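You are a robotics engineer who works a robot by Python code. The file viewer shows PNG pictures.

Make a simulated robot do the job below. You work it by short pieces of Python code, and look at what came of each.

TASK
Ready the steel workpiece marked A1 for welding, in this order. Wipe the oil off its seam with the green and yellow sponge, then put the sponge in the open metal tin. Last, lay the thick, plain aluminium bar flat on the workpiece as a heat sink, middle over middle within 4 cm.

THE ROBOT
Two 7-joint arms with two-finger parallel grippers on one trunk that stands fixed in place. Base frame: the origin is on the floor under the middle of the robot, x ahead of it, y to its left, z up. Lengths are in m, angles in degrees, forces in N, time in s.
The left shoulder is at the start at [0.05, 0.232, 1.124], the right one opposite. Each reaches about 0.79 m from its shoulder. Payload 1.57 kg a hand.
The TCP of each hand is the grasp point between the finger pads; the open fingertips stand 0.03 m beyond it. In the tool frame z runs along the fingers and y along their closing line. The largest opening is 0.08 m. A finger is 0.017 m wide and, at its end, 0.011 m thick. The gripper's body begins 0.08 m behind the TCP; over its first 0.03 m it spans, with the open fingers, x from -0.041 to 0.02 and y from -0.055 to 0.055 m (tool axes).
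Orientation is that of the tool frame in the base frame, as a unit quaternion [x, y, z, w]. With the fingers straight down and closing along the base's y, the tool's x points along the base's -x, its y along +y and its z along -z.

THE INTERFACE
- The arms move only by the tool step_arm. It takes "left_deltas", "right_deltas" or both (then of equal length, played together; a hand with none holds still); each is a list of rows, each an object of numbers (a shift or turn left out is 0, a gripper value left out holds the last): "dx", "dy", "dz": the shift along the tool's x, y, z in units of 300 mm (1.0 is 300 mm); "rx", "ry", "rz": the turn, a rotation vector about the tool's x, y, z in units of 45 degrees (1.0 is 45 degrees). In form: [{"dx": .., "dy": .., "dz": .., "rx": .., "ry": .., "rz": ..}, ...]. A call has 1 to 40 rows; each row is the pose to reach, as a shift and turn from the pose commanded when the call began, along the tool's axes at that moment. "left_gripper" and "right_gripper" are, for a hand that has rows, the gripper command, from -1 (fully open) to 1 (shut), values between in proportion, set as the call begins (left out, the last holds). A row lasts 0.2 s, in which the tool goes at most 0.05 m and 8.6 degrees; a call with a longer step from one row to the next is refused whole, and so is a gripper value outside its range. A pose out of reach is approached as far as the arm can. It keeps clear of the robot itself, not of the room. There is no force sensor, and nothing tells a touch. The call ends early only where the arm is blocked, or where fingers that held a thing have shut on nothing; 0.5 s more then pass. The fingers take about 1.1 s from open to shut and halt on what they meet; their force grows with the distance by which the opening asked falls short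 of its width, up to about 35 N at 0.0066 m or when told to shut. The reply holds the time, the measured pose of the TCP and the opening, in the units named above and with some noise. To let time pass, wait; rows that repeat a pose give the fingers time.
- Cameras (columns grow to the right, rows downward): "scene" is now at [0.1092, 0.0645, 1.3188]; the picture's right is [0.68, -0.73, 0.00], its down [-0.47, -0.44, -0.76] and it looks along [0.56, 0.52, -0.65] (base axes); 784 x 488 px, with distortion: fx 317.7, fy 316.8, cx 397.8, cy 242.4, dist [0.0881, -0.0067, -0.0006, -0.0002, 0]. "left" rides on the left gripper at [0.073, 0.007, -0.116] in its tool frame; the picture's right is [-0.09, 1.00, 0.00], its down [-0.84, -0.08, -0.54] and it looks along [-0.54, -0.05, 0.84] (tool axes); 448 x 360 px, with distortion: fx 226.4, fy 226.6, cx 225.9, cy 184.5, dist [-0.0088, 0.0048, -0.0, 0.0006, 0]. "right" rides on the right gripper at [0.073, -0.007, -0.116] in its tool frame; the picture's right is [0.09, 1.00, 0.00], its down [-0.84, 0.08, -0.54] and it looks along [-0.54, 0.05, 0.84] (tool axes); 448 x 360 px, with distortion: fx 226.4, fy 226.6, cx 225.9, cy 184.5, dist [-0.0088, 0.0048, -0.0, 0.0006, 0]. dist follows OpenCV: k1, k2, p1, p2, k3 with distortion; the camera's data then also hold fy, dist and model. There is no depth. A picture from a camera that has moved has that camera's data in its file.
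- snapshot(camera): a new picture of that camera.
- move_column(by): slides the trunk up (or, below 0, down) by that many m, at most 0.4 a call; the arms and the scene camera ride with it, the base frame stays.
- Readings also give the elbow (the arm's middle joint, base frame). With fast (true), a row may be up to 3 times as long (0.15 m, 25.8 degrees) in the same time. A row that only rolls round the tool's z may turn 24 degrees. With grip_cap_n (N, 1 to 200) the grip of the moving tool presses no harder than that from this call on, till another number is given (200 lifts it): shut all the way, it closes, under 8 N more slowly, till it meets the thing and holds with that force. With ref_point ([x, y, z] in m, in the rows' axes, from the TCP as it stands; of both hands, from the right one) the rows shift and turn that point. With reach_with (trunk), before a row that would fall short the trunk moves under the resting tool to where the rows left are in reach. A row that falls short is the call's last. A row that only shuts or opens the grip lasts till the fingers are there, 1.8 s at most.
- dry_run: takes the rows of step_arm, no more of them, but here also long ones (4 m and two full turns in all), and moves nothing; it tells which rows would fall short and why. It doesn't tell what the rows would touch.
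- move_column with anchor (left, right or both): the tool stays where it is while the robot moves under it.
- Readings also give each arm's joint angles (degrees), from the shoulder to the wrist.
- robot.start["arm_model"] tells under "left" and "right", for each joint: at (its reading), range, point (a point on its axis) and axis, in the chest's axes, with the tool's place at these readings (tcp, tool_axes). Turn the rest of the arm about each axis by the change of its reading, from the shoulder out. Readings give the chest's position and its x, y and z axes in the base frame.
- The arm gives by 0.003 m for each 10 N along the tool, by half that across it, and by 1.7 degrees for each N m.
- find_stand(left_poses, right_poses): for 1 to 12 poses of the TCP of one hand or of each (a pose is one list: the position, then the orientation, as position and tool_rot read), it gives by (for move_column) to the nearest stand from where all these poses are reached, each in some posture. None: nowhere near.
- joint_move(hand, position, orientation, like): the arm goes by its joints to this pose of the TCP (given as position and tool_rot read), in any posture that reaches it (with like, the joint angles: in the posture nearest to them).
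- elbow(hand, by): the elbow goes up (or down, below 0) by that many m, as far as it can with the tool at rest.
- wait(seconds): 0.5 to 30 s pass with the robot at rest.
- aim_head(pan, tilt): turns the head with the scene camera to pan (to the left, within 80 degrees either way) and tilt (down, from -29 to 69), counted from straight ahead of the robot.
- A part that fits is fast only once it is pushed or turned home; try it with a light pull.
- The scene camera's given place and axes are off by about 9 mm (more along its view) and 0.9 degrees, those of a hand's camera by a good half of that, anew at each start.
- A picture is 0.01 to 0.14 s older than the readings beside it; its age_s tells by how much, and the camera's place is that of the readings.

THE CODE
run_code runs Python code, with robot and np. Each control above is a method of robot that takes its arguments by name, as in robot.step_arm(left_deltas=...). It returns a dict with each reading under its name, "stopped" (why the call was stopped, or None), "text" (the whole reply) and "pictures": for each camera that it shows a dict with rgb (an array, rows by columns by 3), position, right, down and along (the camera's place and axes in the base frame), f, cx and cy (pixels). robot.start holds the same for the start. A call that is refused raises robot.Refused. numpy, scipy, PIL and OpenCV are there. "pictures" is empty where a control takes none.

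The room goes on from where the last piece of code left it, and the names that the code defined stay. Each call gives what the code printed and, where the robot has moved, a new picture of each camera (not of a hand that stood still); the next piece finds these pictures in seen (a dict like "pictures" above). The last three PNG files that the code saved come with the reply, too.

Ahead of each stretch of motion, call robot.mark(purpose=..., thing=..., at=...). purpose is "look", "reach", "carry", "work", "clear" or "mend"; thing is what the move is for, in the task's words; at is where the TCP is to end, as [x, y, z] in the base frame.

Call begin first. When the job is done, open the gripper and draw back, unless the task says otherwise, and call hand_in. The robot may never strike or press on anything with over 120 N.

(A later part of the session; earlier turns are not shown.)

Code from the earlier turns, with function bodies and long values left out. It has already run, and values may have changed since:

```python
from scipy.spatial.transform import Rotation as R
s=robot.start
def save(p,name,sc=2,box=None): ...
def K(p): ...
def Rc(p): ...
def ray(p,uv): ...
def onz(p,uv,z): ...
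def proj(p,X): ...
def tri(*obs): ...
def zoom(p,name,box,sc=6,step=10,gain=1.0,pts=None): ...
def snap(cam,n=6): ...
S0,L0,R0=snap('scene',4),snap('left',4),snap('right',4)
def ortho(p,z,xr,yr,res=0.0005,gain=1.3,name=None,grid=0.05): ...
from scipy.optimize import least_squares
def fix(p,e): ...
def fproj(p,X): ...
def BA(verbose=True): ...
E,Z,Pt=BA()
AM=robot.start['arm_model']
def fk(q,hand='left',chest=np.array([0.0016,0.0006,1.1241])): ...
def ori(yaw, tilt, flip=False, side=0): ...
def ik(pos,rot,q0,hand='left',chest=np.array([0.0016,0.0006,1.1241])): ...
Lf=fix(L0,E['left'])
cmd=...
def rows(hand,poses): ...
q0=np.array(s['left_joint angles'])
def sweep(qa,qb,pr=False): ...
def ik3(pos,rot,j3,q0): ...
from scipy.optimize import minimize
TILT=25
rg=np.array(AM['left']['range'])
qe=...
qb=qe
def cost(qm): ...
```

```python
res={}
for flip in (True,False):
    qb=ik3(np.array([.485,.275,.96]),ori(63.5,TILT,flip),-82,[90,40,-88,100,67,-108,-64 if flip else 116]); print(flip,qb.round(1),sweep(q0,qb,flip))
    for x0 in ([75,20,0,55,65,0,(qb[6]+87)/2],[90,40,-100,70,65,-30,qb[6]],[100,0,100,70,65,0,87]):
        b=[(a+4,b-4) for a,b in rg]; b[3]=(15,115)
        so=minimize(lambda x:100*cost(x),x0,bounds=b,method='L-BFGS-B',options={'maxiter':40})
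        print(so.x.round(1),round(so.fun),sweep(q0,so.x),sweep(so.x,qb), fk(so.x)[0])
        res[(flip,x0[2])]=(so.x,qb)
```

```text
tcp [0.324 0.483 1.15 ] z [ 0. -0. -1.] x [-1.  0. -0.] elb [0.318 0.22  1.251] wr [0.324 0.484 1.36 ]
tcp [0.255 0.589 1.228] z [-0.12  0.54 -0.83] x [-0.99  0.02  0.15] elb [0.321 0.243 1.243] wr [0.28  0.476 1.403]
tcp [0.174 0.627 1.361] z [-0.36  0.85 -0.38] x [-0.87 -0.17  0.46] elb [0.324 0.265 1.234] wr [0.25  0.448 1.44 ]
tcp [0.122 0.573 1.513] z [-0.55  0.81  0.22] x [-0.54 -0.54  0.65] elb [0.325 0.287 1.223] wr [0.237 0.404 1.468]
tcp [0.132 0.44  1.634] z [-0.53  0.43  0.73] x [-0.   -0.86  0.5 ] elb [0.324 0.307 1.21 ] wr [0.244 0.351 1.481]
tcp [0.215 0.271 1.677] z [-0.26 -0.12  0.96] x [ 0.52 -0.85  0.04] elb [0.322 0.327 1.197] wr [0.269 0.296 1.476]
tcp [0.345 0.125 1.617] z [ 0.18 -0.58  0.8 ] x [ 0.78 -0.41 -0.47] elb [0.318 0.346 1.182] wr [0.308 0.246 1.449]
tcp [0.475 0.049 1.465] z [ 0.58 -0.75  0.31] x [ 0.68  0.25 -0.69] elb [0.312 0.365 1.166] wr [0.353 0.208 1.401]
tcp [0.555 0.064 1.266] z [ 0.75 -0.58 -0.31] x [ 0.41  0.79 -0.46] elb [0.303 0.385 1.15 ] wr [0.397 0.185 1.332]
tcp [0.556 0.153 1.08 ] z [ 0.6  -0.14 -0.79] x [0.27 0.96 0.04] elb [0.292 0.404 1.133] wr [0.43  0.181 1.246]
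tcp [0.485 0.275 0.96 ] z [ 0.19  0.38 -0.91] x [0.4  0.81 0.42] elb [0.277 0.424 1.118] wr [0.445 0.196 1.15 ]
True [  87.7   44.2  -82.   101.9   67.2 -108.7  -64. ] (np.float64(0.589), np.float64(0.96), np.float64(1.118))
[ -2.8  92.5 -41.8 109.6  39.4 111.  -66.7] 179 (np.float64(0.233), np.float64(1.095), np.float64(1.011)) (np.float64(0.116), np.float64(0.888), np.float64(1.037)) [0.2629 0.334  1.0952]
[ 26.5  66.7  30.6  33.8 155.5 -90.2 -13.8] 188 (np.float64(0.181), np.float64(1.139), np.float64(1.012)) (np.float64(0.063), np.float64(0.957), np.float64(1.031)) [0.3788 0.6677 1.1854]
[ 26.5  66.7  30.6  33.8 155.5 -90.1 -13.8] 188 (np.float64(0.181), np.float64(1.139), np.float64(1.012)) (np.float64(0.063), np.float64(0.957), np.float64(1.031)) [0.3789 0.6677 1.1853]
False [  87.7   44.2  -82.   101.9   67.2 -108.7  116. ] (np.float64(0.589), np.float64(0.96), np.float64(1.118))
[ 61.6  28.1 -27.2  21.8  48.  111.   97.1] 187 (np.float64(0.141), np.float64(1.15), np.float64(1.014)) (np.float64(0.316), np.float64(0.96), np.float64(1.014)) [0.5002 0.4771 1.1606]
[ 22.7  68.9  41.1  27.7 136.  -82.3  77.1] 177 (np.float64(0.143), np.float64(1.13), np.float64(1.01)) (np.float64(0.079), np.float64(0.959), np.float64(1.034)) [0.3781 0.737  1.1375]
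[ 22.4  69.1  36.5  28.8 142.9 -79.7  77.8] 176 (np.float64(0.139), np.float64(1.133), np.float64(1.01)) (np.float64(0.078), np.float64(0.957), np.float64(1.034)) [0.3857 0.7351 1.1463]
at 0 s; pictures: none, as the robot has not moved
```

```python
Sf=fix(S0,E['scene']);Rf=fix(R0,E['right'])
print('lens',tri((Sf,(274,207)),(Lf,(356.5,114))),'cube',tri((Sf,(278,192)),(Lf,(373.5,134))),'red',tri((Sf,(287,185.5)),(Lf,(384,150))))
print('clamp top',tri((Rf,(442,224)),(Lf,(251.5,233))), 'arm',tri((Rf,(436,226)),(Lf,(252,230))))
def segd(p,a,b):
    u=np.clip((p-a)@(b-a)/((b-a)@(b-a)),0,1); return np.linalg.norm(p-a-u[:,None]*(b-a),axis=1)
m=AM['left']; AX=[np.array(a)/np.linalg.norm(a) for a in m['axis']]; PP=np.array(m['point']); CH=np.array(s['chest position'])
def fkv(Q):
    n=len(Q); Rm=np.tile(np.eye(3),(n,1,1)); t=np.zeros((n,3)); pts=[]
    for i in range(7):
        pts.append(Rm@PP[i]+t+CH); M=R.from_rotvec(np.radians(Q[:,i]-m['at'][i])[:,None]*AX[i]).as_matrix()
        t=t+np.einsum('nij,nj->ni',Rm,PP[i]-M@PP[i]); Rm=Rm@M
    return Rm@np.array(m['tcp'])+t+CH,Rm@np.array(m['tool_axes']).T,pts[3],pts[5]
def clear(Q):
    P,M,El,W=fkv(Q)
    B=[(El,.06),((El+W)/2,.05),(W,.05),(P-0.1*M[:,:,2],.065),(P,.055),(P+M@np.array([.073,.007,-.116]),.035)]
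    X=np.concatenate([b for b,_ in B]); r=np.concatenate([np.full(len(Q),a) for _,a in B])
    A=np.array
    return {'table':X[:,2]-r-0.83,'tin':segd(X,A([.31,.39,.82]),A([.39,.45,.82]))-r-.085,
     'laser':segd(X,A([.33,.65,.9]),A([.5,.85,.9]))-r-.10,
     'head':segd(X,A([0.02,0,.8]),A([0.03,0,1.33]))-r-.15,
     'rhand':segd(X,A([.41,.05,1.1]),A([.4,.05,1.33]))-r-.06,
     'self':segd(X[3*len(Q):],A([.05,.232,1.124]),A([.06,.24,1.124]))-r[3*len(Q):]-.07}
def pathQ(W,n=12): return np.concatenate([np.linspace(W[i],W[i+1],n)[(1 if i else 0):] for i in range(len(W)-1)])
def cost2(x,qb,info=False):
    W=[q0]+list(x.reshape(-1,7))+[qb]; Q=pathQ(W); P,M,El,Wr=fkv(Q); Rs=R.from_matrix(M)
    Ln=np.linalg.norm(np.diff(P,axis=0),axis=1).sum(); rot=(Rs[1:]*Rs[:-1].inv()).magnitude().sum(); C=clear(Q)
    dev=[segd(P[11*i:11*i+12],P[11*i],P[11*i+11]).max() for i in range(len(W)-1)]
    sink=[min(P[11*i,2],P[11*i+11,2])-P[11*i:11*i+12,2].min() for i in range(len(W)-1)]
    if info: return round(Ln,2),round(np.degrees(rot)),np.round(dev,2),np.round(sink,2),{k:round(float(v.min()),3) for k,v in C.items()}
    return 100*(Ln+.12*rot+300*sum((np.maximum(0,(.04 if k=='rhand' else .07)-v)**2).sum() for k,v in C.items())+300*sum(max(0,d-.16)**2 for d in dev)+300*sum(max(0,d-.025)**2 for d in sink))
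rng=np.random.default_rng(0); out=[]
ends={'Aflip':[87.7,44.2,-82,101.9,-112.8,108.7,116],'A':[87.7,44.2,-82,101.9,-112.8,108.7,-64],'Bflip':[87.7,44.2,-82,101.9,67.2,-108.7,-64],'B':[87.7,44.2,-82,101.9,67.2,-108.7,116]}
import time; t0=time.time()
for it in range(5):
  for k,qb in ends.items():
    if time.time()-t0>50: break
    qb=np.array(qb); b=[(a+5,c-5) for a,c in rg]; b[3]=(12,125)
    x0=np.clip((q0+qb)/2+rng.normal(0,1,7)*[25,25,50,30,50,60,30]+[-20,0,0,-30,0,0,0],*np.array(b).T)
    so=minimize(cost2,x0,args=(qb,),bounds=b,method='L-BFGS-B',options={'maxiter':50}); out.append((so.fun,k,so.x))
for f,k,x in sorted(out,key=lambda a:a[0]): print(round(f),k,x.round(0),cost2(x,np.array(ends[k]),True),fk(x)[0].round(2),fk(x)[1][:,2].round(2))
```

```text
lens (array([0.358 , 0.6795, 0.9175]), [0.0023, 0.0023]) cube (array([0.3864, 0.703 , 0.9334]), [0.002, 0.002]) red (array([0.4246, 0.7361, 0.9195]), [0.0004, 0.0004])
clamp top (array([0.6176, 0.5134, 0.8903]), [0.0032, 0.0032]) arm (array([0.6281, 0.5164, 0.8775]), [0.0019, 0.0019])
161 A [ 37.  56.  27.  66.  -2. 110. -25.] (np.float64(0.95), 309, array([0.16, 0.1 ]), array([0.02, 0.  ]), {'table': 0.075, 'tin': 0.069, 'laser': 0.069, 'head': 0.153, 'rhand': 0.035, 'self': 0.205}) [0.27 0.49 1.26] [-0.27 -0.82  0.5 ]
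161 A [ 37.  56.  27.  66.  -2. 110. -25.] (np.float64(0.95), 309, array([0.16, 0.1 ]), array([0.02, 0.  ]), {'table': 0.075, 'tin': 0.069, 'laser': 0.069, 'head': 0.153, 'rhand': 0.035, 'self': 0.205}) [0.27 0.49 1.26] [-0.27 -0.82  0.5 ]
162 A [ 91.  74.  -2. 105.  17. 110. -43.] (np.float64(1.2), 181, array([0.17, 0.11]), array([0., 0.]), {'table': 0.075, 'tin': 0.102, 'laser': 0.141, 'head': 0.091, 'rhand': 0.031, 'self': 0.069}) [0.02 0.32 1.31] [-0.5  -0.67 -0.55]
162 A [ 91.  74.  -2. 105.  17. 110. -43.] (np.float64(1.2), 181, array([0.17, 0.11]), array([0., 0.]), {'table': 0.075, 'tin': 0.102, 'laser': 0.141, 'head': 0.091, 'rhand': 0.031, 'self': 0.069}) [0.02 0.32 1.31] [-0.5  -0.67 -0.55]
162 A [ 91.  74.  -2. 105.  17. 110. -43.] (np.float64(1.2), 181, array([0.17, 0.11]), array([0., 0.]), {'table': 0.075, 'tin': 0.102, 'laser': 0.141, 'head': 0.091, 'rhand': 0.031, 'self': 0.069}) [0.02 0.32 1.31] [-0.5  -0.67 -0.55]
166 Aflip [ 48.  47.  23.  65.  -5. 110.  71.] (np.float64(0.95), 338, array([0.16, 0.13]), array([0.01, 0.  ]), {'table': 0.075, 'tin': 0.069, 'laser': 0.07, 'head': 0.153, 'rhand': 0.04, 'self': 0.204}) [0.3  0.46 1.27] [-0.41 -0.75  0.52]
166 Aflip [ 48.  47.  23.  65.  -5. 110.  71.] (np.float64(0.95), 338, array([0.16, 0.13]), array([0.01, 0.  ]), {'table': 0.075, 'tin': 0.069, 'laser': 0.07, 'head': 0.153, 'rhand': 0.04, 'self': 0.204}) [0.3  0.46 1.27] [-0.41 -0.75  0.52]
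166 Aflip [ 48.  47.  23.  65.  -5. 110.  71.] (np.float64(0.95), 338, array([0.16, 0.13]), array([0.01, 0.  ]), {'table': 0.075, 'tin': 0.069, 'laser': 0.07, 'head': 0.153, 'rhand': 0.04, 'self': 0.204}) [0.3  0.46 1.27] [-0.41 -0.75  0.52]
166 Aflip [ 48.  47.  22.  65.  -4. 110.  72.] (np.float64(0.95), 338, array([0.16, 0.13]), array([0.01, 0.  ]), {'table': 0.075, 'tin': 0.069, 'laser': 0.07, 'head': 0.153, 'rhand': 0.04, 'self': 0.205}) [0.3  0.46 1.27] [-0.42 -0.75  0.52]
166 Aflip [ 49.  47.  22.  69.  -4. 110.  71.] (np.float64(0.96), 334, array([0.16, 0.13]), array([0.01, 0.  ]), {'table': 0.075, 'tin': 0.069, 'laser': 0.081, 'head': 0.153, 'rhand': 0.04, 'self': 0.196}) [0.28 0.45 1.28] [-0.46 -0.76  0.46]
196 B [ 31.  74.  25.  37. 144. -74.  77.] (np.float64(1.19), 370, array([0.16, 0.07]), array([0.01, 0.  ]), {'table': 0.073, 'tin': 0.095, 'laser': 0.068, 'head': 0.153, 'rhand': 0.04, 'self': 0.235}) [0.41 0.71 1.22] [ 0.87 -0.29  0.4 ]
197 B [ 34.  73.  27.  34. 140. -75.  90.] (np.float64(1.19), 369, array([0.15, 0.08]), array([0.01, 0.  ]), {'table': 0.075, 'tin': 0.1, 'laser': 0.068, 'head': 0.153, 'rhand': 0.04, 'self': 0.235}) [0.4  0.72 1.22] [ 0.88 -0.25  0.41]
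197 B [ 36.  73.  30.  32. 132. -81.  64.] (np.float64(1.2), 367, array([0.16, 0.08]), array([0.01, 0.  ]), {'table': 0.075, 'tin': 0.102, 'laser': 0.067, 'head': 0.153, 'rhand': 0.04, 'self': 0.235}) [0.4  0.72 1.2 ] [ 0.89 -0.3   0.34]
199 B [ 45.  66.  41.  35. 110. -78.  47.] (np.float64(1.23), 359, array([0.16, 0.11]), array([0.01, 0.  ]), {'table': 0.075, 'tin': 0.102, 'laser': 0.069, 'head': 0.153, 'rhand': 0.04, 'self': 0.235}) [0.42 0.73 1.21] [ 0.91 -0.21  0.37]
201 B [ 81.  57.  64.  12.  71. -81.  50.] (np.float64(1.28), 351, array([0.16, 0.15]), array([0., 0.]), {'table': 0.075, 'tin': 0.102, 'laser': 0.069, 'head': 0.153, 'rhand': 0.04, 'self': 0.235}) [0.49 0.71 1.24] [ 0.78 -0.18  0.6 ]
210 Bflip [ 31.  73.  23.  38. 158. -79. -17.] (np.float64(1.18), 437, array([0.16, 0.07]), array([0.01, 0.  ]), {'table': 0.071, 'tin': 0.094, 'laser': 0.069, 'head': 0.153, 'rhand': 0.04, 'self': 0.235}) [0.39 0.68 1.25] [ 0.72 -0.4   0.56]
210 Bflip [ 31.  73.  24.  38. 158. -79. -18.] (np.float64(1.18), 437, array([0.16, 0.07]), array([0.01, 0.  ]), {'table': 0.072, 'tin': 0.094, 'laser': 0.068, 'head': 0.153, 'rhand': 0.04, 'self': 0.235}) [0.39 0.68 1.25] [ 0.72 -0.4   0.56]
214 Bflip [52. -6. -3. 41.  3. 81. -2.] (np.float64(1.3), 399, array([0.16, 0.16]), array([0., 0.]), {'table': 0.07, 'tin': 0.076, 'laser': 0.146, 'head': 0.127, 'rhand': 0.037, 'self': 0.235}) [0.6  0.18 1.16] [0.12 0.05 0.99]
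214 Bflip [52. -6. -3. 41.  3. 81. -2.] (np.float64(1.3), 399, array([0.16, 0.16]), array([0., 0.]), {'table': 0.07, 'tin': 0.076, 'laser': 0.146, 'head': 0.127, 'rhand': 0.037, 'self': 0.235}) [0.6  0.18 1.16] [0.12 0.05 0.99]
216 Bflip [52. -6. -5. 40.  6. 80. 41.] (np.float64(1.29), 409, array([0.16, 0.16]), array([0., 0.]), {'table': 0.069, 'tin': 0.076, 'laser': 0.146, 'head': 0.127, 'rhand': 0.037, 'self': 0.235}) [0.61 0.18 1.16] [0.15 0.08 0.98]
at 0 s; pictures: none, as the robot has not moved
```

```python
for flip in (True,False):
 for dz in (0,0.07,0.15):
  for tilt in (20,28):
    seq=[((.42,.40,1.05),30 if not flip else 120,tilt/2),((.485,.275,.96),63.5,tilt),((.483,.255,.862),63.5,tilt),((.52,.3,.95),55,tilt),((.665,.40,.885),45,tilt),((.63,.45,.885),45,tilt),((.57,.47,.885),45,tilt),((.35,.41,.95),37,tilt),((.35,.41,.87),37,tilt),((.35,.41,.95),37,tilt),((.54,.2,.92),30,20),((.553,.2,.86),30,20),((.553,.2,.92),30,20),((.605,.455,.88),25,20)]
    ps=[(np.array(p)-[0,0,dz],ori(y,t,flip)) for p,y,t in seq]
    print(flip,dz,tilt,robot.dry_run(left_deltas=rows('left',ps))['text'])
```

```text
True 0 20 left hand would fall short: row 2, 3, 4, 5, 11, 12, 13, 14 (row 2: the arm would meet the robot's body; short by 0.095 m and 33.0 degrees; another posture of the arm reaches the last pose; with reach_with the robot looks for a place from which the rows are in reach)
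True 0 28 left hand would fall short: row 2, 3, 4, 5, 11, 12, 13, 14 (row 2: the arm would meet the robot's body; short by 0.118 m and 41.0 degrees; another posture of the arm reaches the last pose; with reach_with the robot looks for a place from which the rows are in reach)
True 0.07 20 left hand would fall short: row 2, 3, 4, 5, 11, 12, 13, 14 (row 2: the arm would meet the robot's body; short by 0.102 m and 35.0 degrees; another posture of the arm reaches the last pose; with reach_with the robot looks for a place from which the rows are in reach)
True 0.07 28 left hand would fall short: row 2, 3, 4, 5, 11, 12, 13, 14 (row 2: the arm would meet the robot's body; short by 0.12 m and 41.0 degrees; another posture of the arm reaches the last pose; with reach_with the robot looks for a place from which the rows are in reach)
True 0.15 20 left hand would fall short: row 2, 3, 4, 5, 6, 11, 12, 13, 14 (row 2: the arm would meet the robot's body; short by 0.087 m and 30.0 degrees; another posture of the arm reaches the last pose; with reach_with the robot looks for a place from which the rows are in reach)
True 0.15 28 left hand would fall short: row 2, 3, 4, 5, 11, 12, 13, 14 (row 2: the arm would meet the robot's body; short by 0.109 m and 37.0 degrees; another posture of the arm reaches the last pose; with reach_with the robot looks for a place from which the rows are in reach)
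False 0 20 left hand would fall short: row 2, 3, 4, 5, 6, 7, 8, 11, 12, 13, 14 (row 2: the arm would meet the robot's body; short by 0.111 m and 23.0 degrees; another posture of the arm reaches the last pose; with reach_with the robot looks for a place from which the rows are in reach)
False 0 28 left hand would fall short: row 2, 3, 4, 5, 6, 8, 11, 12, 13, 14 (row 2: the arm would meet the robot's body; short by 0.121 m and 27.0 degrees; another posture of the arm reaches the last pose; with reach_with the robot looks for a place from which the rows are in reach)
False 0.07 20 left hand would fall short: row 2, 3, 4, 5, 6, 7, 11, 12, 13, 14 (row 2: the arm would meet the robot's body; short by 0.1 m and 21.0 degrees; another posture of the arm reaches the last pose; with reach_with the robot looks for a place from which the rows are in reach)
False 0.07 28 left hand would fall short: row 2, 3, 4, 5, 6, 11, 12, 13, 14 (row 2: the arm would meet the robot's body; short by 0.122 m and 27.0 degrees; another posture of the arm reaches the last pose; with reach_with the robot looks for a place from which the rows are in reach)
False 0.15 20 left hand would fall short: row 2, 3, 4, 5, 6, 7, 11, 12, 13, 14 (row 2: the arm would meet the robot's body; short by 0.088 m and 18.0 degrees; another posture of the arm reaches the last pose; with reach_with the robot looks for a place from which the rows are in reach)
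False 0.15 28 left hand would fall short: row 2, 3, 4, 5, 6, 7, 11, 12, 13, 14 (row 2: the arm would meet the robot's body; short by 0.109 m and 24.0 degrees; another posture of the arm reaches the last pose; with reach_with the robot looks for a place from which the rows are in reach)
at 0 s; pictures: scene
```

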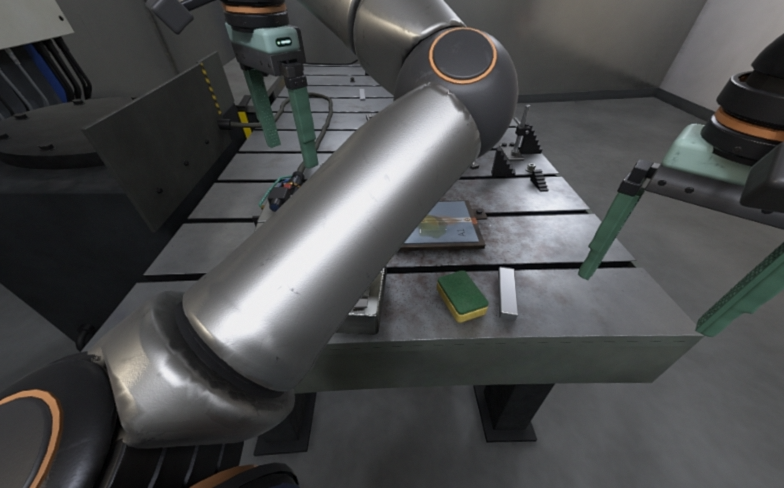

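```python
PG=np.array([.487,.275,.955]); RG=ori(63.5,TILT,True)
qb=ik3(PG,RG,-85,ends['Aflip']);print(qb)
for j4 in (70,80,90,100):
    b=[(a+5,c-5) for a,c in rg]; b[3]=(j4-1,j4+1)
    so=minimize(cost2,[60,55,15,j4,0,108,80],args=(qb,),bounds=b,method='L-BFGS-B',options={'maxiter':60})
    print(round(so.fun),so.x.round(0),cost2(so.x,qb,True))
    if j4==90: qm=so.x
sweep(q0,qm,True);sweep(qm,qb,True)
```

```text
[  89.2409   44.1832  -85.      101.4143 -111.93    106.6364  116.5578]
167 [ 48.  47.  24.  69.  -5. 110.  70.] (np.float64(0.97), 334, array([0.16, 0.14]), array([0.01, 0.  ]), {'table': 0.07, 'tin': 0.069, 'laser': 0.079, 'head': 0.153, 'rhand': 0.04, 'self': 0.195})
168 [ 47.  48.  33.  79. -10. 110.  68.] (np.float64(0.99), 325, array([0.16, 0.14]), array([0.02, 0.  ]), {'table': 0.07, 'tin': 0.069, 'laser': 0.094, 'head': 0.153, 'rhand': 0.039, 'self': 0.165})
169 [ 46.  49.  41.  89. -15. 110.  67.] (np.float64(1.02), 317, array([0.17, 0.13]), array([0.03, 0.  ]), {'table': 0.07, 'tin': 0.07, 'laser': 0.095, 'head': 0.153, 'rhand': 0.038, 'self': 0.132})
171 [ 38.  55.  11. 101.  21. 110.  61.] (np.float64(1.03), 316, array([0.17, 0.14]), array([0.02, 0.  ]), {'table': 0.067, 'tin': 0.069, 'laser': 0.094, 'head': 0.131, 'rhand': 0.034, 'self': 0.079})
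tcp [0.324 0.483 1.15 ] z [ 0. -0. -1.] x [-1.  0. -0.] elb [0.318 0.22  1.251] wr [0.324 0.484 1.36 ]
tcp [0.27  0.507 1.129] z [-0.24 -0.01 -0.97] x [-0.96 -0.12  0.24] elb [0.33  0.248 1.22 ] wr [0.321 0.51  1.333]
tcp [0.217 0.52  1.123] z [-0.47 -0.06 -0.88] x [-0.85 -0.23  0.47] elb [0.337 0.276 1.186] wr [0.315 0.533 1.308]
tcp [0.168 0.524 1.132] z [-0.65 -0.14 -0.74] x [-0.68 -0.33  0.66] elb [0.337 0.303 1.153] wr [0.305 0.553 1.288]
tcp [0.129 0.518 1.153] z [-0.79 -0.24 -0.57] x [-0.45 -0.41  0.79] elb [0.33 0.33 1.12] wr [0.294 0.569 1.272]
tcp [0.103 0.505 1.182] z [-0.85 -0.37 -0.37] x [-0.18 -0.46  0.87] elb [0.318 0.356 1.089] wr [0.282 0.582 1.26 ]
tcp [0.094 0.487 1.214] z [-0.85 -0.5  -0.18] x [ 0.09 -0.48  0.87] elb [0.3   0.38  1.063] wr [0.272 0.592 1.252]
tcp [0.101 0.465 1.245] z [-0.77 -0.64 -0.02] x [ 0.36 -0.46  0.81] elb [0.277 0.404 1.04 ] wr [0.263 0.599 1.249]
tcp [0.123 0.443 1.268] z [-0.64 -0.76  0.1 ] x [ 0.6  -0.41  0.69] elb [0.251 0.425 1.024] wr [0.257 0.603 1.247]
tcp [0.157 0.421 1.281] z [-0.47 -0.87  0.16] x [ 0.79 -0.33  0.52] elb [0.223 0.446 1.013] wr [0.254 0.604 1.248]
tcp [0.198 0.404 1.279] z [-0.28 -0.95  0.14] x [ 0.92 -0.22  0.34] elb [0.194 0.464 1.008] wr [0.255 0.604 1.249]
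tcp [0.198 0.404 1.279] z [-0.28 -0.95  0.14] x [ 0.92 -0.22  0.34] elb [0.194 0.464 1.008] wr [0.255 0.604 1.249]
tcp [0.255 0.357 1.274] z [-0.21 -0.98  0.03] x [ 0.97 -0.21  0.08] elb [0.208 0.46  1.018] wr [0.3   0.562 1.268]
tcp [0.306 0.31  1.255] z [-0.16 -0.98 -0.13] x [ 0.98 -0.14 -0.15] elb [0.22  0.455 1.029] wr [0.34  0.515 1.281]
tcp [0.348 0.267 1.223] z [-0.12 -0.94 -0.3 ] x [ 0.94 -0.02 -0.33] elb [0.232 0.451 1.039] wr [0.373 0.465 1.287]
tcp [0.381 0.232 1.183] z [-0.09 -0.86 -0.49] x [ 0.88  0.16 -0.44] elb [0.242 0.446 1.051] wr [0.4   0.414 1.287]
tcp [0.409 0.209 1.136] z [-0.06 -0.73 -0.68] x [ 0.81  0.36 -0.46] elb [0.251 0.442 1.062] wr [0.42  0.363 1.278]
tcp [0.43  0.199 1.089] z [-0.02 -0.56 -0.83] x [ 0.73  0.55 -0.39] elb [0.259 0.437 1.074] wr [0.435 0.315 1.263]
tcp [0.448 0.202 1.044] z [ 0.02 -0.34 -0.94] x [ 0.65  0.71 -0.25] elb [0.265 0.433 1.086] wr [0.444 0.273 1.241]
tcp [0.462 0.217 1.005] z [ 0.06 -0.1  -0.99] x [ 0.57  0.82 -0.04] elb [0.27  0.429 1.098] wr [0.449 0.238 1.213]
tcp [0.475 0.243 0.975] z [ 0.12  0.15 -0.98] x [0.49 0.85 0.19] elb [0.274 0.426 1.11 ] wr [0.45  0.212 1.181]
tcp [0.487 0.275 0.955] z [ 0.19  0.38 -0.91] x [0.4  0.81 0.42] elb [0.277 0.424 1.123] wr [0.447 0.196 1.145]
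at 0 s; pictures: none, as the robot has not moved
```

```python
qm=np.array([49,47,28,76,-7,109,72.]); print(cost2(qm,qb,True))
pm,Mm,_=fk(qm)
robot.mark(purpose='reach',thing='green and yellow sponge',at=[0.482,0.253,0.862])
r=robot.joint_move(hand='left',position=pm.tolist(),orientation=R.from_matrix(Mm).as_quat().tolist(),like=qm.tolist()); print(r['text'])
qn=np.array(r['left_joint angles']); C={k:float(v.min()) for k,v in clear(pathQ([qn,qb],20)).items()}; print(C,sweep(qn,qb))
if not r['stopped'] and min(C.values())>0.025 and sweep(qn,qb)[0]<0.19:
    r=robot.joint_move(hand='left',position=PG.tolist(),orientation=RG.as_quat().tolist(),like=qb.tolist()); print(r['text'])
    cmd['left']=(PG.copy(),RG)
```

```text
(np.float64(1.0), 327, array([0.16, 0.14]), array([0.01, 0.  ]), {'table': 0.07, 'tin': 0.071, 'laser': 0.095, 'head': 0.153, 'rhand': 0.032, 'self': 0.178})
Traceback (most recent call last):
  File "code15", line 5, in <module>
    r=robot.joint_move(hand='left',position=pm.tolist(),orientation=R.from_matrix(Mm).as_quat().tolist(),like=qm.tolist()); print(r['text'])
Refused: it found no way there; nothing moved
at 0 s; pictures: scene
```

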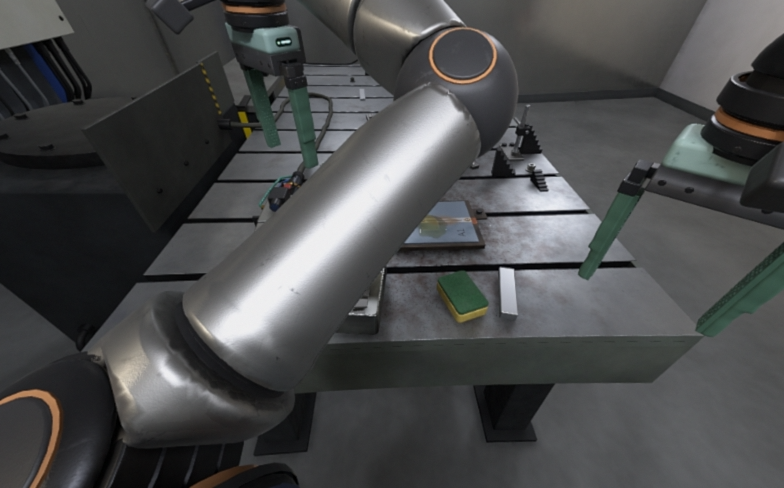

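```python
print(robot.find_stand(left_poses=[pm.tolist()+R.from_matrix(Mm).as_quat().tolist()])['text'])
print(robot.find_stand(left_poses=[PG.tolist()+RG.as_quat().tolist()])['text'])
print(robot.find_stand(left_poses=[PG.tolist()+ori(63.5,TILT).as_quat().tolist()])['text'])
print(robot.find_stand(left_poses=[[.482,.253,.862]+RG.as_quat().tolist(),[.553,.2,.86]+ori(30,25,True).as_quat().tolist(),[.553,.2,.92]+ori(30,25,True).as_quat().tolist(),[.665,.40,.885]+ori(45,25,True).as_quat().tolist()])['text'])
Q=np.linspace(q0,qm,11)[1:]; P,M,_,_=fkv(Q)
print(robot.dry_run(left_deltas=rows('left',[(p,R.from_matrix(a)) for p,a in zip(P,M)]))['text'])
cands=[]
for j6 in (100,90,80):
    b=[(a+15,c-15) for a,c in rg]; b[5]=(j6-1,j6)
    so=minimize(cost2,[50,47,25,70,0,j6,80],args=(qb,),bounds=b,method='L-BFGS-B',options={'maxiter':60})
    print(round(so.fun),so.x.round(0),cost2(so.x,qb,True),fk(so.x)[0]); cands.append(so.x)
```

```text
by: 0.0
by: 0.0
by: 0.0
by: None
every row is in reach
178 [ 48.  48.  29.  65.  -2. 100.  76.] (np.float64(1.06), 345, array([0.16, 0.16]), array([0.01, 0.  ]), {'table': 0.07, 'tin': 0.07, 'laser': 0.069, 'head': 0.153, 'rhand': 0.039, 'self': 0.219}) [0.2792 0.5038 1.3066]
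192 [49. 57. 22. 50.  7. 90. 80.] (np.float64(1.15), 366, array([0.16, 0.16]), array([0.01, 0.  ]), {'table': 0.07, 'tin': 0.098, 'laser': 0.068, 'head': 0.153, 'rhand': 0.041, 'self': 0.235}) [0.2968 0.6018 1.339 ]
202 [47. 64. 18. 40. 11. 80. 82.] (np.float64(1.21), 386, array([0.16, 0.16]), array([0.01, 0.  ]), {'table': 0.07, 'tin': 0.1, 'laser': 0.069, 'head': 0.153, 'rhand': 0.041, 'self': 0.235}) [0.3201 0.679  1.335 ]
at 0 s; pictures: scene
```

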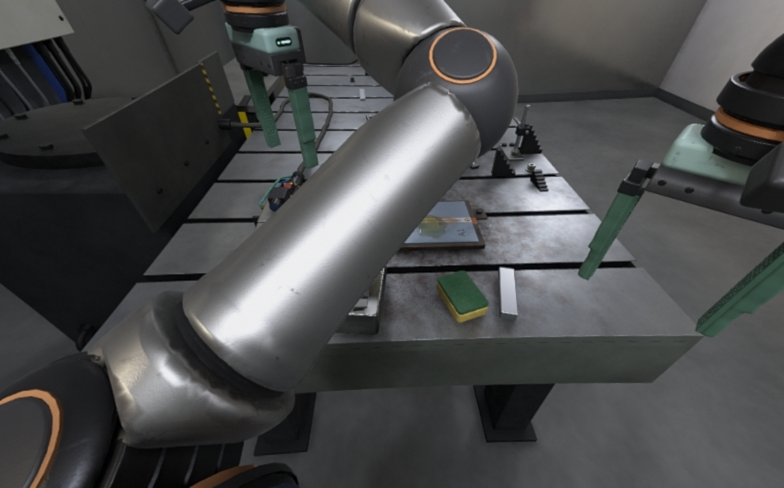

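```python
for flip in (True,False):
  for tilt in (18,22,25,30):
    print(flip,tilt,[robot.find_stand(left_poses=[list(p)+ori(y,tilt,flip).as_quat().tolist()])['text'] for p,y in (((.482,.253,.862),63.5),((.553,.2,.86),30),((.553,.2,.92),30),((.665,.40,.885),45),((.35,.41,.87),37))])
for via in [qm]+cands:
    Q=pathQ([q0,via,qb],16)[1:]; P,M,_,_=fkv(Q)
    print(robot.dry_run(left_deltas=rows('left',[(p,R.from_matrix(a)) for p,a in zip(P,M)]))['text'])
```

```text
True 18 ['by: 0.0', 'by: 0.0', 'by: 0.0', 'by: None', 'by: 0.0']
True 22 ['by: 0.0', 'by: 0.0', 'by: 0.0', 'by: None', 'by: 0.0']
True 25 ['by: 0.0', 'by: 0.0', 'by: 0.0', 'by: None', 'by: 0.0']
True 30 ['by: 0.0', 'by: 0.0', 'by: 0.0', 'by: 0.0', 'by: 0.0']
False 18 ['by: 0.0', 'by: 0.0', 'by: 0.0', 'by: None', 'by: 0.0']
False 22 ['by: 0.0', 'by: 0.0', 'by: 0.0', 'by: None', 'by: 0.0']
False 25 ['by: 0.0', 'by: 0.0', 'by: 0.0', 'by: None', 'by: 0.0']
False 30 ['by: 0.0', 'by: 0.0', 'by: 0.0', 'by: 0.0', 'by: 0.0']
left hand would fall short: row 18 (row 18: joint 6 at its end (1 is at the shoulder); short by 0.047 m and 333.0 degrees; another posture of the arm reaches the last pose; with reach_with the robot looks for a place from which the rows are in reach)
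left hand would fall short: row 17 (row 17: joint 6 at its end (1 is at the shoulder); short by 0.057 m and 326.0 degrees; another posture of the arm reaches the last pose; with reach_with the robot looks for a place from which the rows are in reach)
left hand would fall short: row 16 (row 16: joint 6 at its end (1 is at the shoulder); short by 0.067 m and 316.0 degrees; another posture of the arm reaches the last pose; with reach_with the robot looks for a place from which the rows are in reach)
left hand would fall short: row 15 (row 15: the arm is stretched; short by 0.032 m and 323.0 degrees; another posture of the arm reaches the last pose; with reach_with the robot looks for a place from which the rows are in reach)
at 0 s; pictures: scene
```

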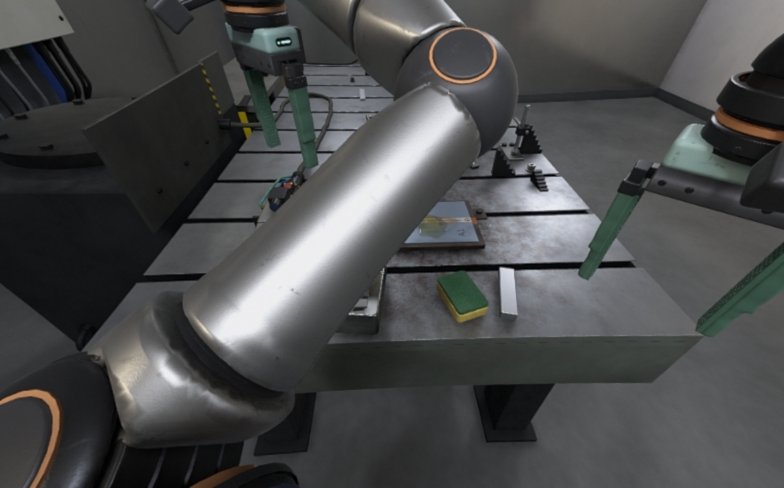

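```python
def rows(hand,poses):
    p0,r0=cmd[hand]; out=[]; last=np.zeros(3)
    for p,r in poses:
        d=r0.inv().apply(np.array(p)-p0)/0.3; v=np.degrees((r0.inv()*r).as_rotvec()); n=np.linalg.norm(v)
        if n>1:
            v2=v*(n-360)/n
            if np.linalg.norm(v2-last)<np.linalg.norm(v-last): v=v2
        last=v
        out.append(dict(zip(('dx','dy','dz','rx','ry','rz'),map(float,np.r_[d,v/45]))))
    return out
TILT=30
for flip in (True,False):
    RG=ori(63.5,TILT,flip); qb=ik3(PG,RG,-88,ends['Aflip' if flip else 'A']); print(qb)
    rest=[(np.array(p),ori(y,TILT,flip)) for p,y in(((.482,.253,.862),63.5),((.665,.40,.885),45),((.35,.41,.87),37),((.553,.2,.86),30))]
    for via in [qm]+cands+[np.array([70,62,10,88,5,105,80.])]:
        via=via.copy()
        if not flip: via[6]=-20
        Q=pathQ([q0,via,qb],16)[1:]; P,M,_,_=fkv(Q)
        print(flip,via.round(),robot.dry_run(left_deltas=rows('left',[(p,R.from_matrix(a)) for p,a in zip(P,M)]+rest))['text'])
```

```text
[  90.3227   42.8327  -88.      103.0103 -115.2078  108.0095  119.0381]
True [ 49.  47.  28.  76.  -7. 109.  72.] every row is in reach
True [ 48.  48.  29.  65.  -2. 100.  76.] every row is in reach
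True [49. 57. 22. 50.  7. 90. 80.] every row is in reach
True [47. 64. 18. 40. 11. 80. 82.] every row is in reach
True [ 70.  62.  10.  88.   5. 105.  80.] every row is in reach
[  90.3249   42.8277  -88.      102.9965 -115.2087  108.0068  -60.9707]
False [ 49.  47.  28.  76.  -7. 109. -20.] every row is in reach
False [ 48.  48.  29.  65.  -2. 100. -20.] every row is in reach
False [ 49.  57.  22.  50.   7.  90. -20.] every row is in reach
False [ 47.  64.  18.  40.  11.  80. -20.] every row is in reach
False [ 70.  62.  10.  88.   5. 105. -20.] every row is in reach
at 0 s; pictures: scene
```

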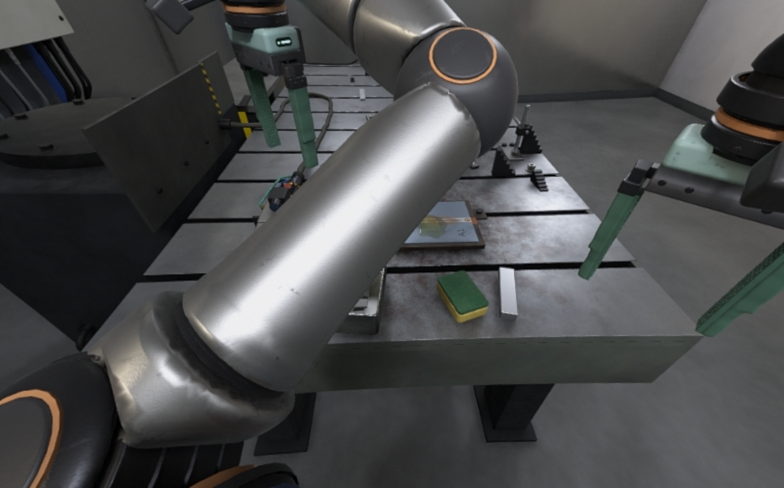

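```python
RG=ori(63.5,TILT,True); PG=np.array([.480,.262,.945]); qb=ik3(PG,RG,-88,ends['Aflip'])
def bez(x,n=41):
    c=[q0,x[:7],x[7:],qb]; t=np.linspace(0,1,n)[:,None]
    return (1-t)**3*c[0]+3*(1-t)**2*t*c[1]+3*(1-t)*t*t*c[2]+t**3*c[3]
def cost3(x,info=False):
    Q=bez(x,25); P,M,El,W=fkv(Q); Rs=R.from_matrix(M); dl=np.linalg.norm(np.diff(P,axis=0),axis=1); dr=np.degrees((Rs[1:]*Rs[:-1].inv()).magnitude()); C=clear(Q); C.pop('rhand')
    if info: return dl.sum(),dr.sum(),np.maximum(dl/.05,dr/8.6).sum(),{k:round(float(v.min()),3) for k,v in C.items()},Q.max(0),Q.min(0)
    return (((dl/.05)**3+(dr/8.6)**3)**(1/3)).sum()+10*dl.sum()+1e4*sum((np.maximum(0,{'head':.12,'self':.12}.get(k,.075)-v[np.tile(np.arange(25)<22,len(v)//25)])**2).sum() for k,v in C.items())+.05*(np.maximum(0,Q[1:]-(rg[:,1]-6))**2).sum()
so=minimize(cost3,np.r_[qm,qm],method='L-BFGS-B',options={'maxiter':100}); print(so.x.round(),cost3(so.x,True)); xb=so.x
def resample(P,Rs,ds=.045,da=7.8):
    dl=np.linalg.norm(np.diff(P,axis=0),axis=1); dr=np.degrees((Rs[1:]*Rs[:-1].inv()).magnitude())
    c=np.r_[0,np.cumsum(np.maximum(dl/ds,dr/da))]; n=int(np.ceil(c[-1]))
    idx=[int(np.argmin(abs(c-v))) for v in np.linspace(0,c[-1],n+1)[1:]]; idx[-1]=len(P)-1
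    return [(P[i],Rs[i]) for i in idx]
P,M,El,W=fkv(bez(xb,2001)); path=resample(P,R.from_matrix(M)); print(len(path))
for i in range(0,2001,200): print(P[i].round(2),M[i][:,2].round(2),El[i].round(2),W[i].round(2))
rest=[(np.array(p),ori(y,TILT,True)) for p,y in(((.482,.253,.862),63.5),((.665,.40,.885),45),((.35,.41,.87),37),((.553,.2,.86),30))]
print(robot.dry_run(left_deltas=rows('left',(path+rest)[:40]))['text'])
```

```text
[ 47. -41.  -5.  84. -16. 106. 141.  63. 103.  29. 104.  -8. 111.  12.] (np.float64(0.770055208013517), np.float64(310.0762506158233), np.float64(36.055377978584104), {'table': 0.06, 'tin': 0.075, 'laser': 0.116, 'head': 0.125, 'self': 0.119}, array([114.2   ,  56.9414,  70.1   , 104.3879,  64.3   , 110.8   ,
       121.9444]), array([  66.3535,  -11.5432,  -88.    ,   88.7173, -115.6531,  108.5486,
         76.0785]))
40
[0.32 0.48 1.15] [ 0. -0. -1.] [0.32 0.22 1.25] [0.32 0.48 1.36]
[0.27 0.46 1.2 ] [-0.57  0.29 -0.77] [0.34 0.19 1.17] [0.39 0.4  1.36]
[0.24 0.42 1.25] [-0.88  0.27 -0.39] [0.34 0.2  1.11] [0.42 0.36 1.33]
[0.22 0.37 1.28] [-1.    0.01 -0.1 ] [0.34 0.24 1.06] [0.43 0.36 1.3 ]
[0.22 0.31 1.3 ] [-0.94 -0.35  0.01] [0.32 0.31 1.04] [0.42 0.38 1.3 ]
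[0.24 0.26 1.29] [-0.74 -0.67 -0.08] [0.3  0.37 1.04] [0.39 0.4  1.31]
[0.28 0.23 1.26] [-0.46 -0.84 -0.3 ] [0.26 0.43 1.06] [0.37 0.4  1.32]
[0.33 0.22 1.2 ] [-0.18 -0.79 -0.58] [0.23 0.46 1.08] [0.37 0.39 1.32]
[0.39 0.24 1.12] [-0.01 -0.55 -0.83] [0.22 0.47 1.1 ] [0.39 0.35 1.29]
[0.43 0.26 1.03] [ 0.06 -0.12 -0.99] [0.24 0.46 1.11] [0.42 0.28 1.23]
[0.48 0.26 0.94] [ 0.22  0.45 -0.87] [0.29 0.41 1.12] [0.43 0.17 1.13]
every row is in reach
at 0 s; pictures: scene
```

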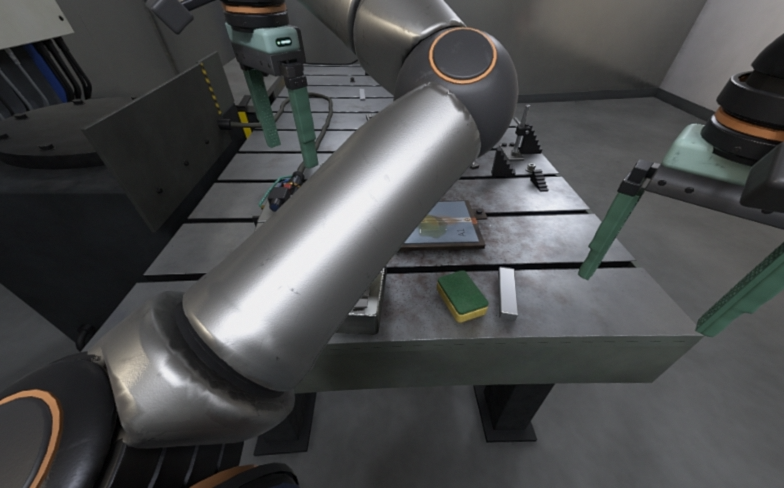

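```python
path=resample(P,R.from_matrix(M),.045,8.2); print(len(path))
print(robot.dry_run(left_deltas=rows('left',path+[rest[0],rest[1]]))['text'])
def go(poses,grip=None,**kw):
    global r
    a=dict(left_deltas=rows('left',poses),**kw)
    if grip is not None: a['left_gripper']=float(grip)
    r=robot.step_arm(**a)
    cmd['left']=(np.array(poses[-1][0],float),poses[-1][1])
    print(r['text'])
    print('err mm',((np.array(r['left_position'])-cmd['left'][0])*1000).round(1),'deg',np.degrees((R.from_quat(r['left_tool_rot'])*cmd['left'][1].inv()).as_rotvec()).round(2))
    return r
robot.mark(purpose='reach',thing='green and yellow sponge',at=[0.478,0.246,0.863])
go(path);
```

```text
38
every row is in reach
clock: 8.2
left_position: [0.4801, 0.2622, 0.9462]
left_tool_rot: [0.82, 0.51, 0.221, -0.137]
left_width: 0.08
left_joint angles: [94.5, 41.2, -95.7, 103.9, -112.0, 104.1, 123.8]
left_elbow: [0.2847, 0.4109, 1.1443]
right_position: [0.4073, 0.0506, 1.1162]
right_tool_rot: [0.002, 1.0, 0.001, 0.001]
right_width: 0.0798
right_joint angles: [111.8, -0.7, -79.4, 70.4, -72.2, 106.2, -104.2]
right_elbow: [0.3227, -0.2081, 1.2378]
left joints allow a turn about the tool's z of: [300.0, -50.0]
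trunk travel left (down, up): [-0.292, 0.15]
chest position: [0.0005, -0.0001, 1.1268]
chest axes: [[1.0, 0.0, 0.0], [0.0, 1.0, -0.0001], [0.0, 0.0001, 1.0]]
head pan, tilt: [43.0, 40.2]
err mm [0.1 0.2 1.2] deg [ 0.11 -0.1   0.25]
at 8 s; pictures: scene, left
```

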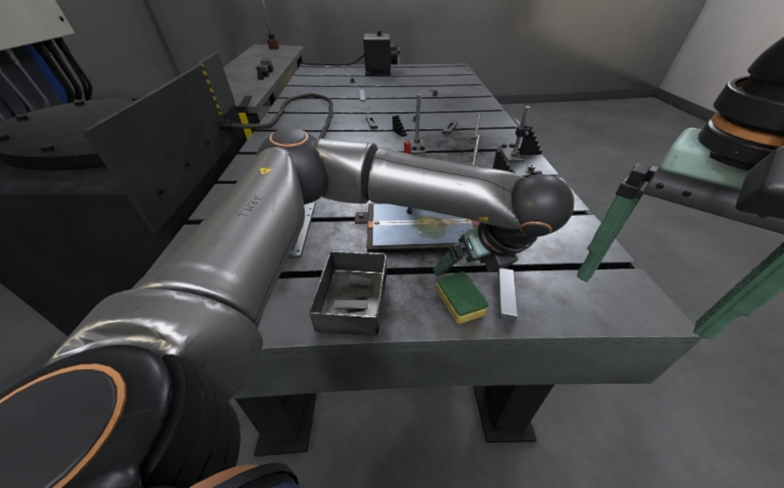

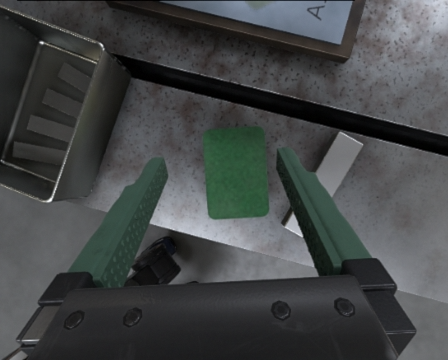

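```python
S1,L1=snap('scene',4),snap('left',4)
zoom(S1,'s.png',(300,190,540,345),6,gain=1.4)
zoom(L1,'l.png',(190,0,380,250),5,gain=1.4)
zoom(L1,'l2.png',(0,0,200,220),5,gain=1.6)
```

```text
at 8 s; pictures: s.png, l.png, l2.png
```

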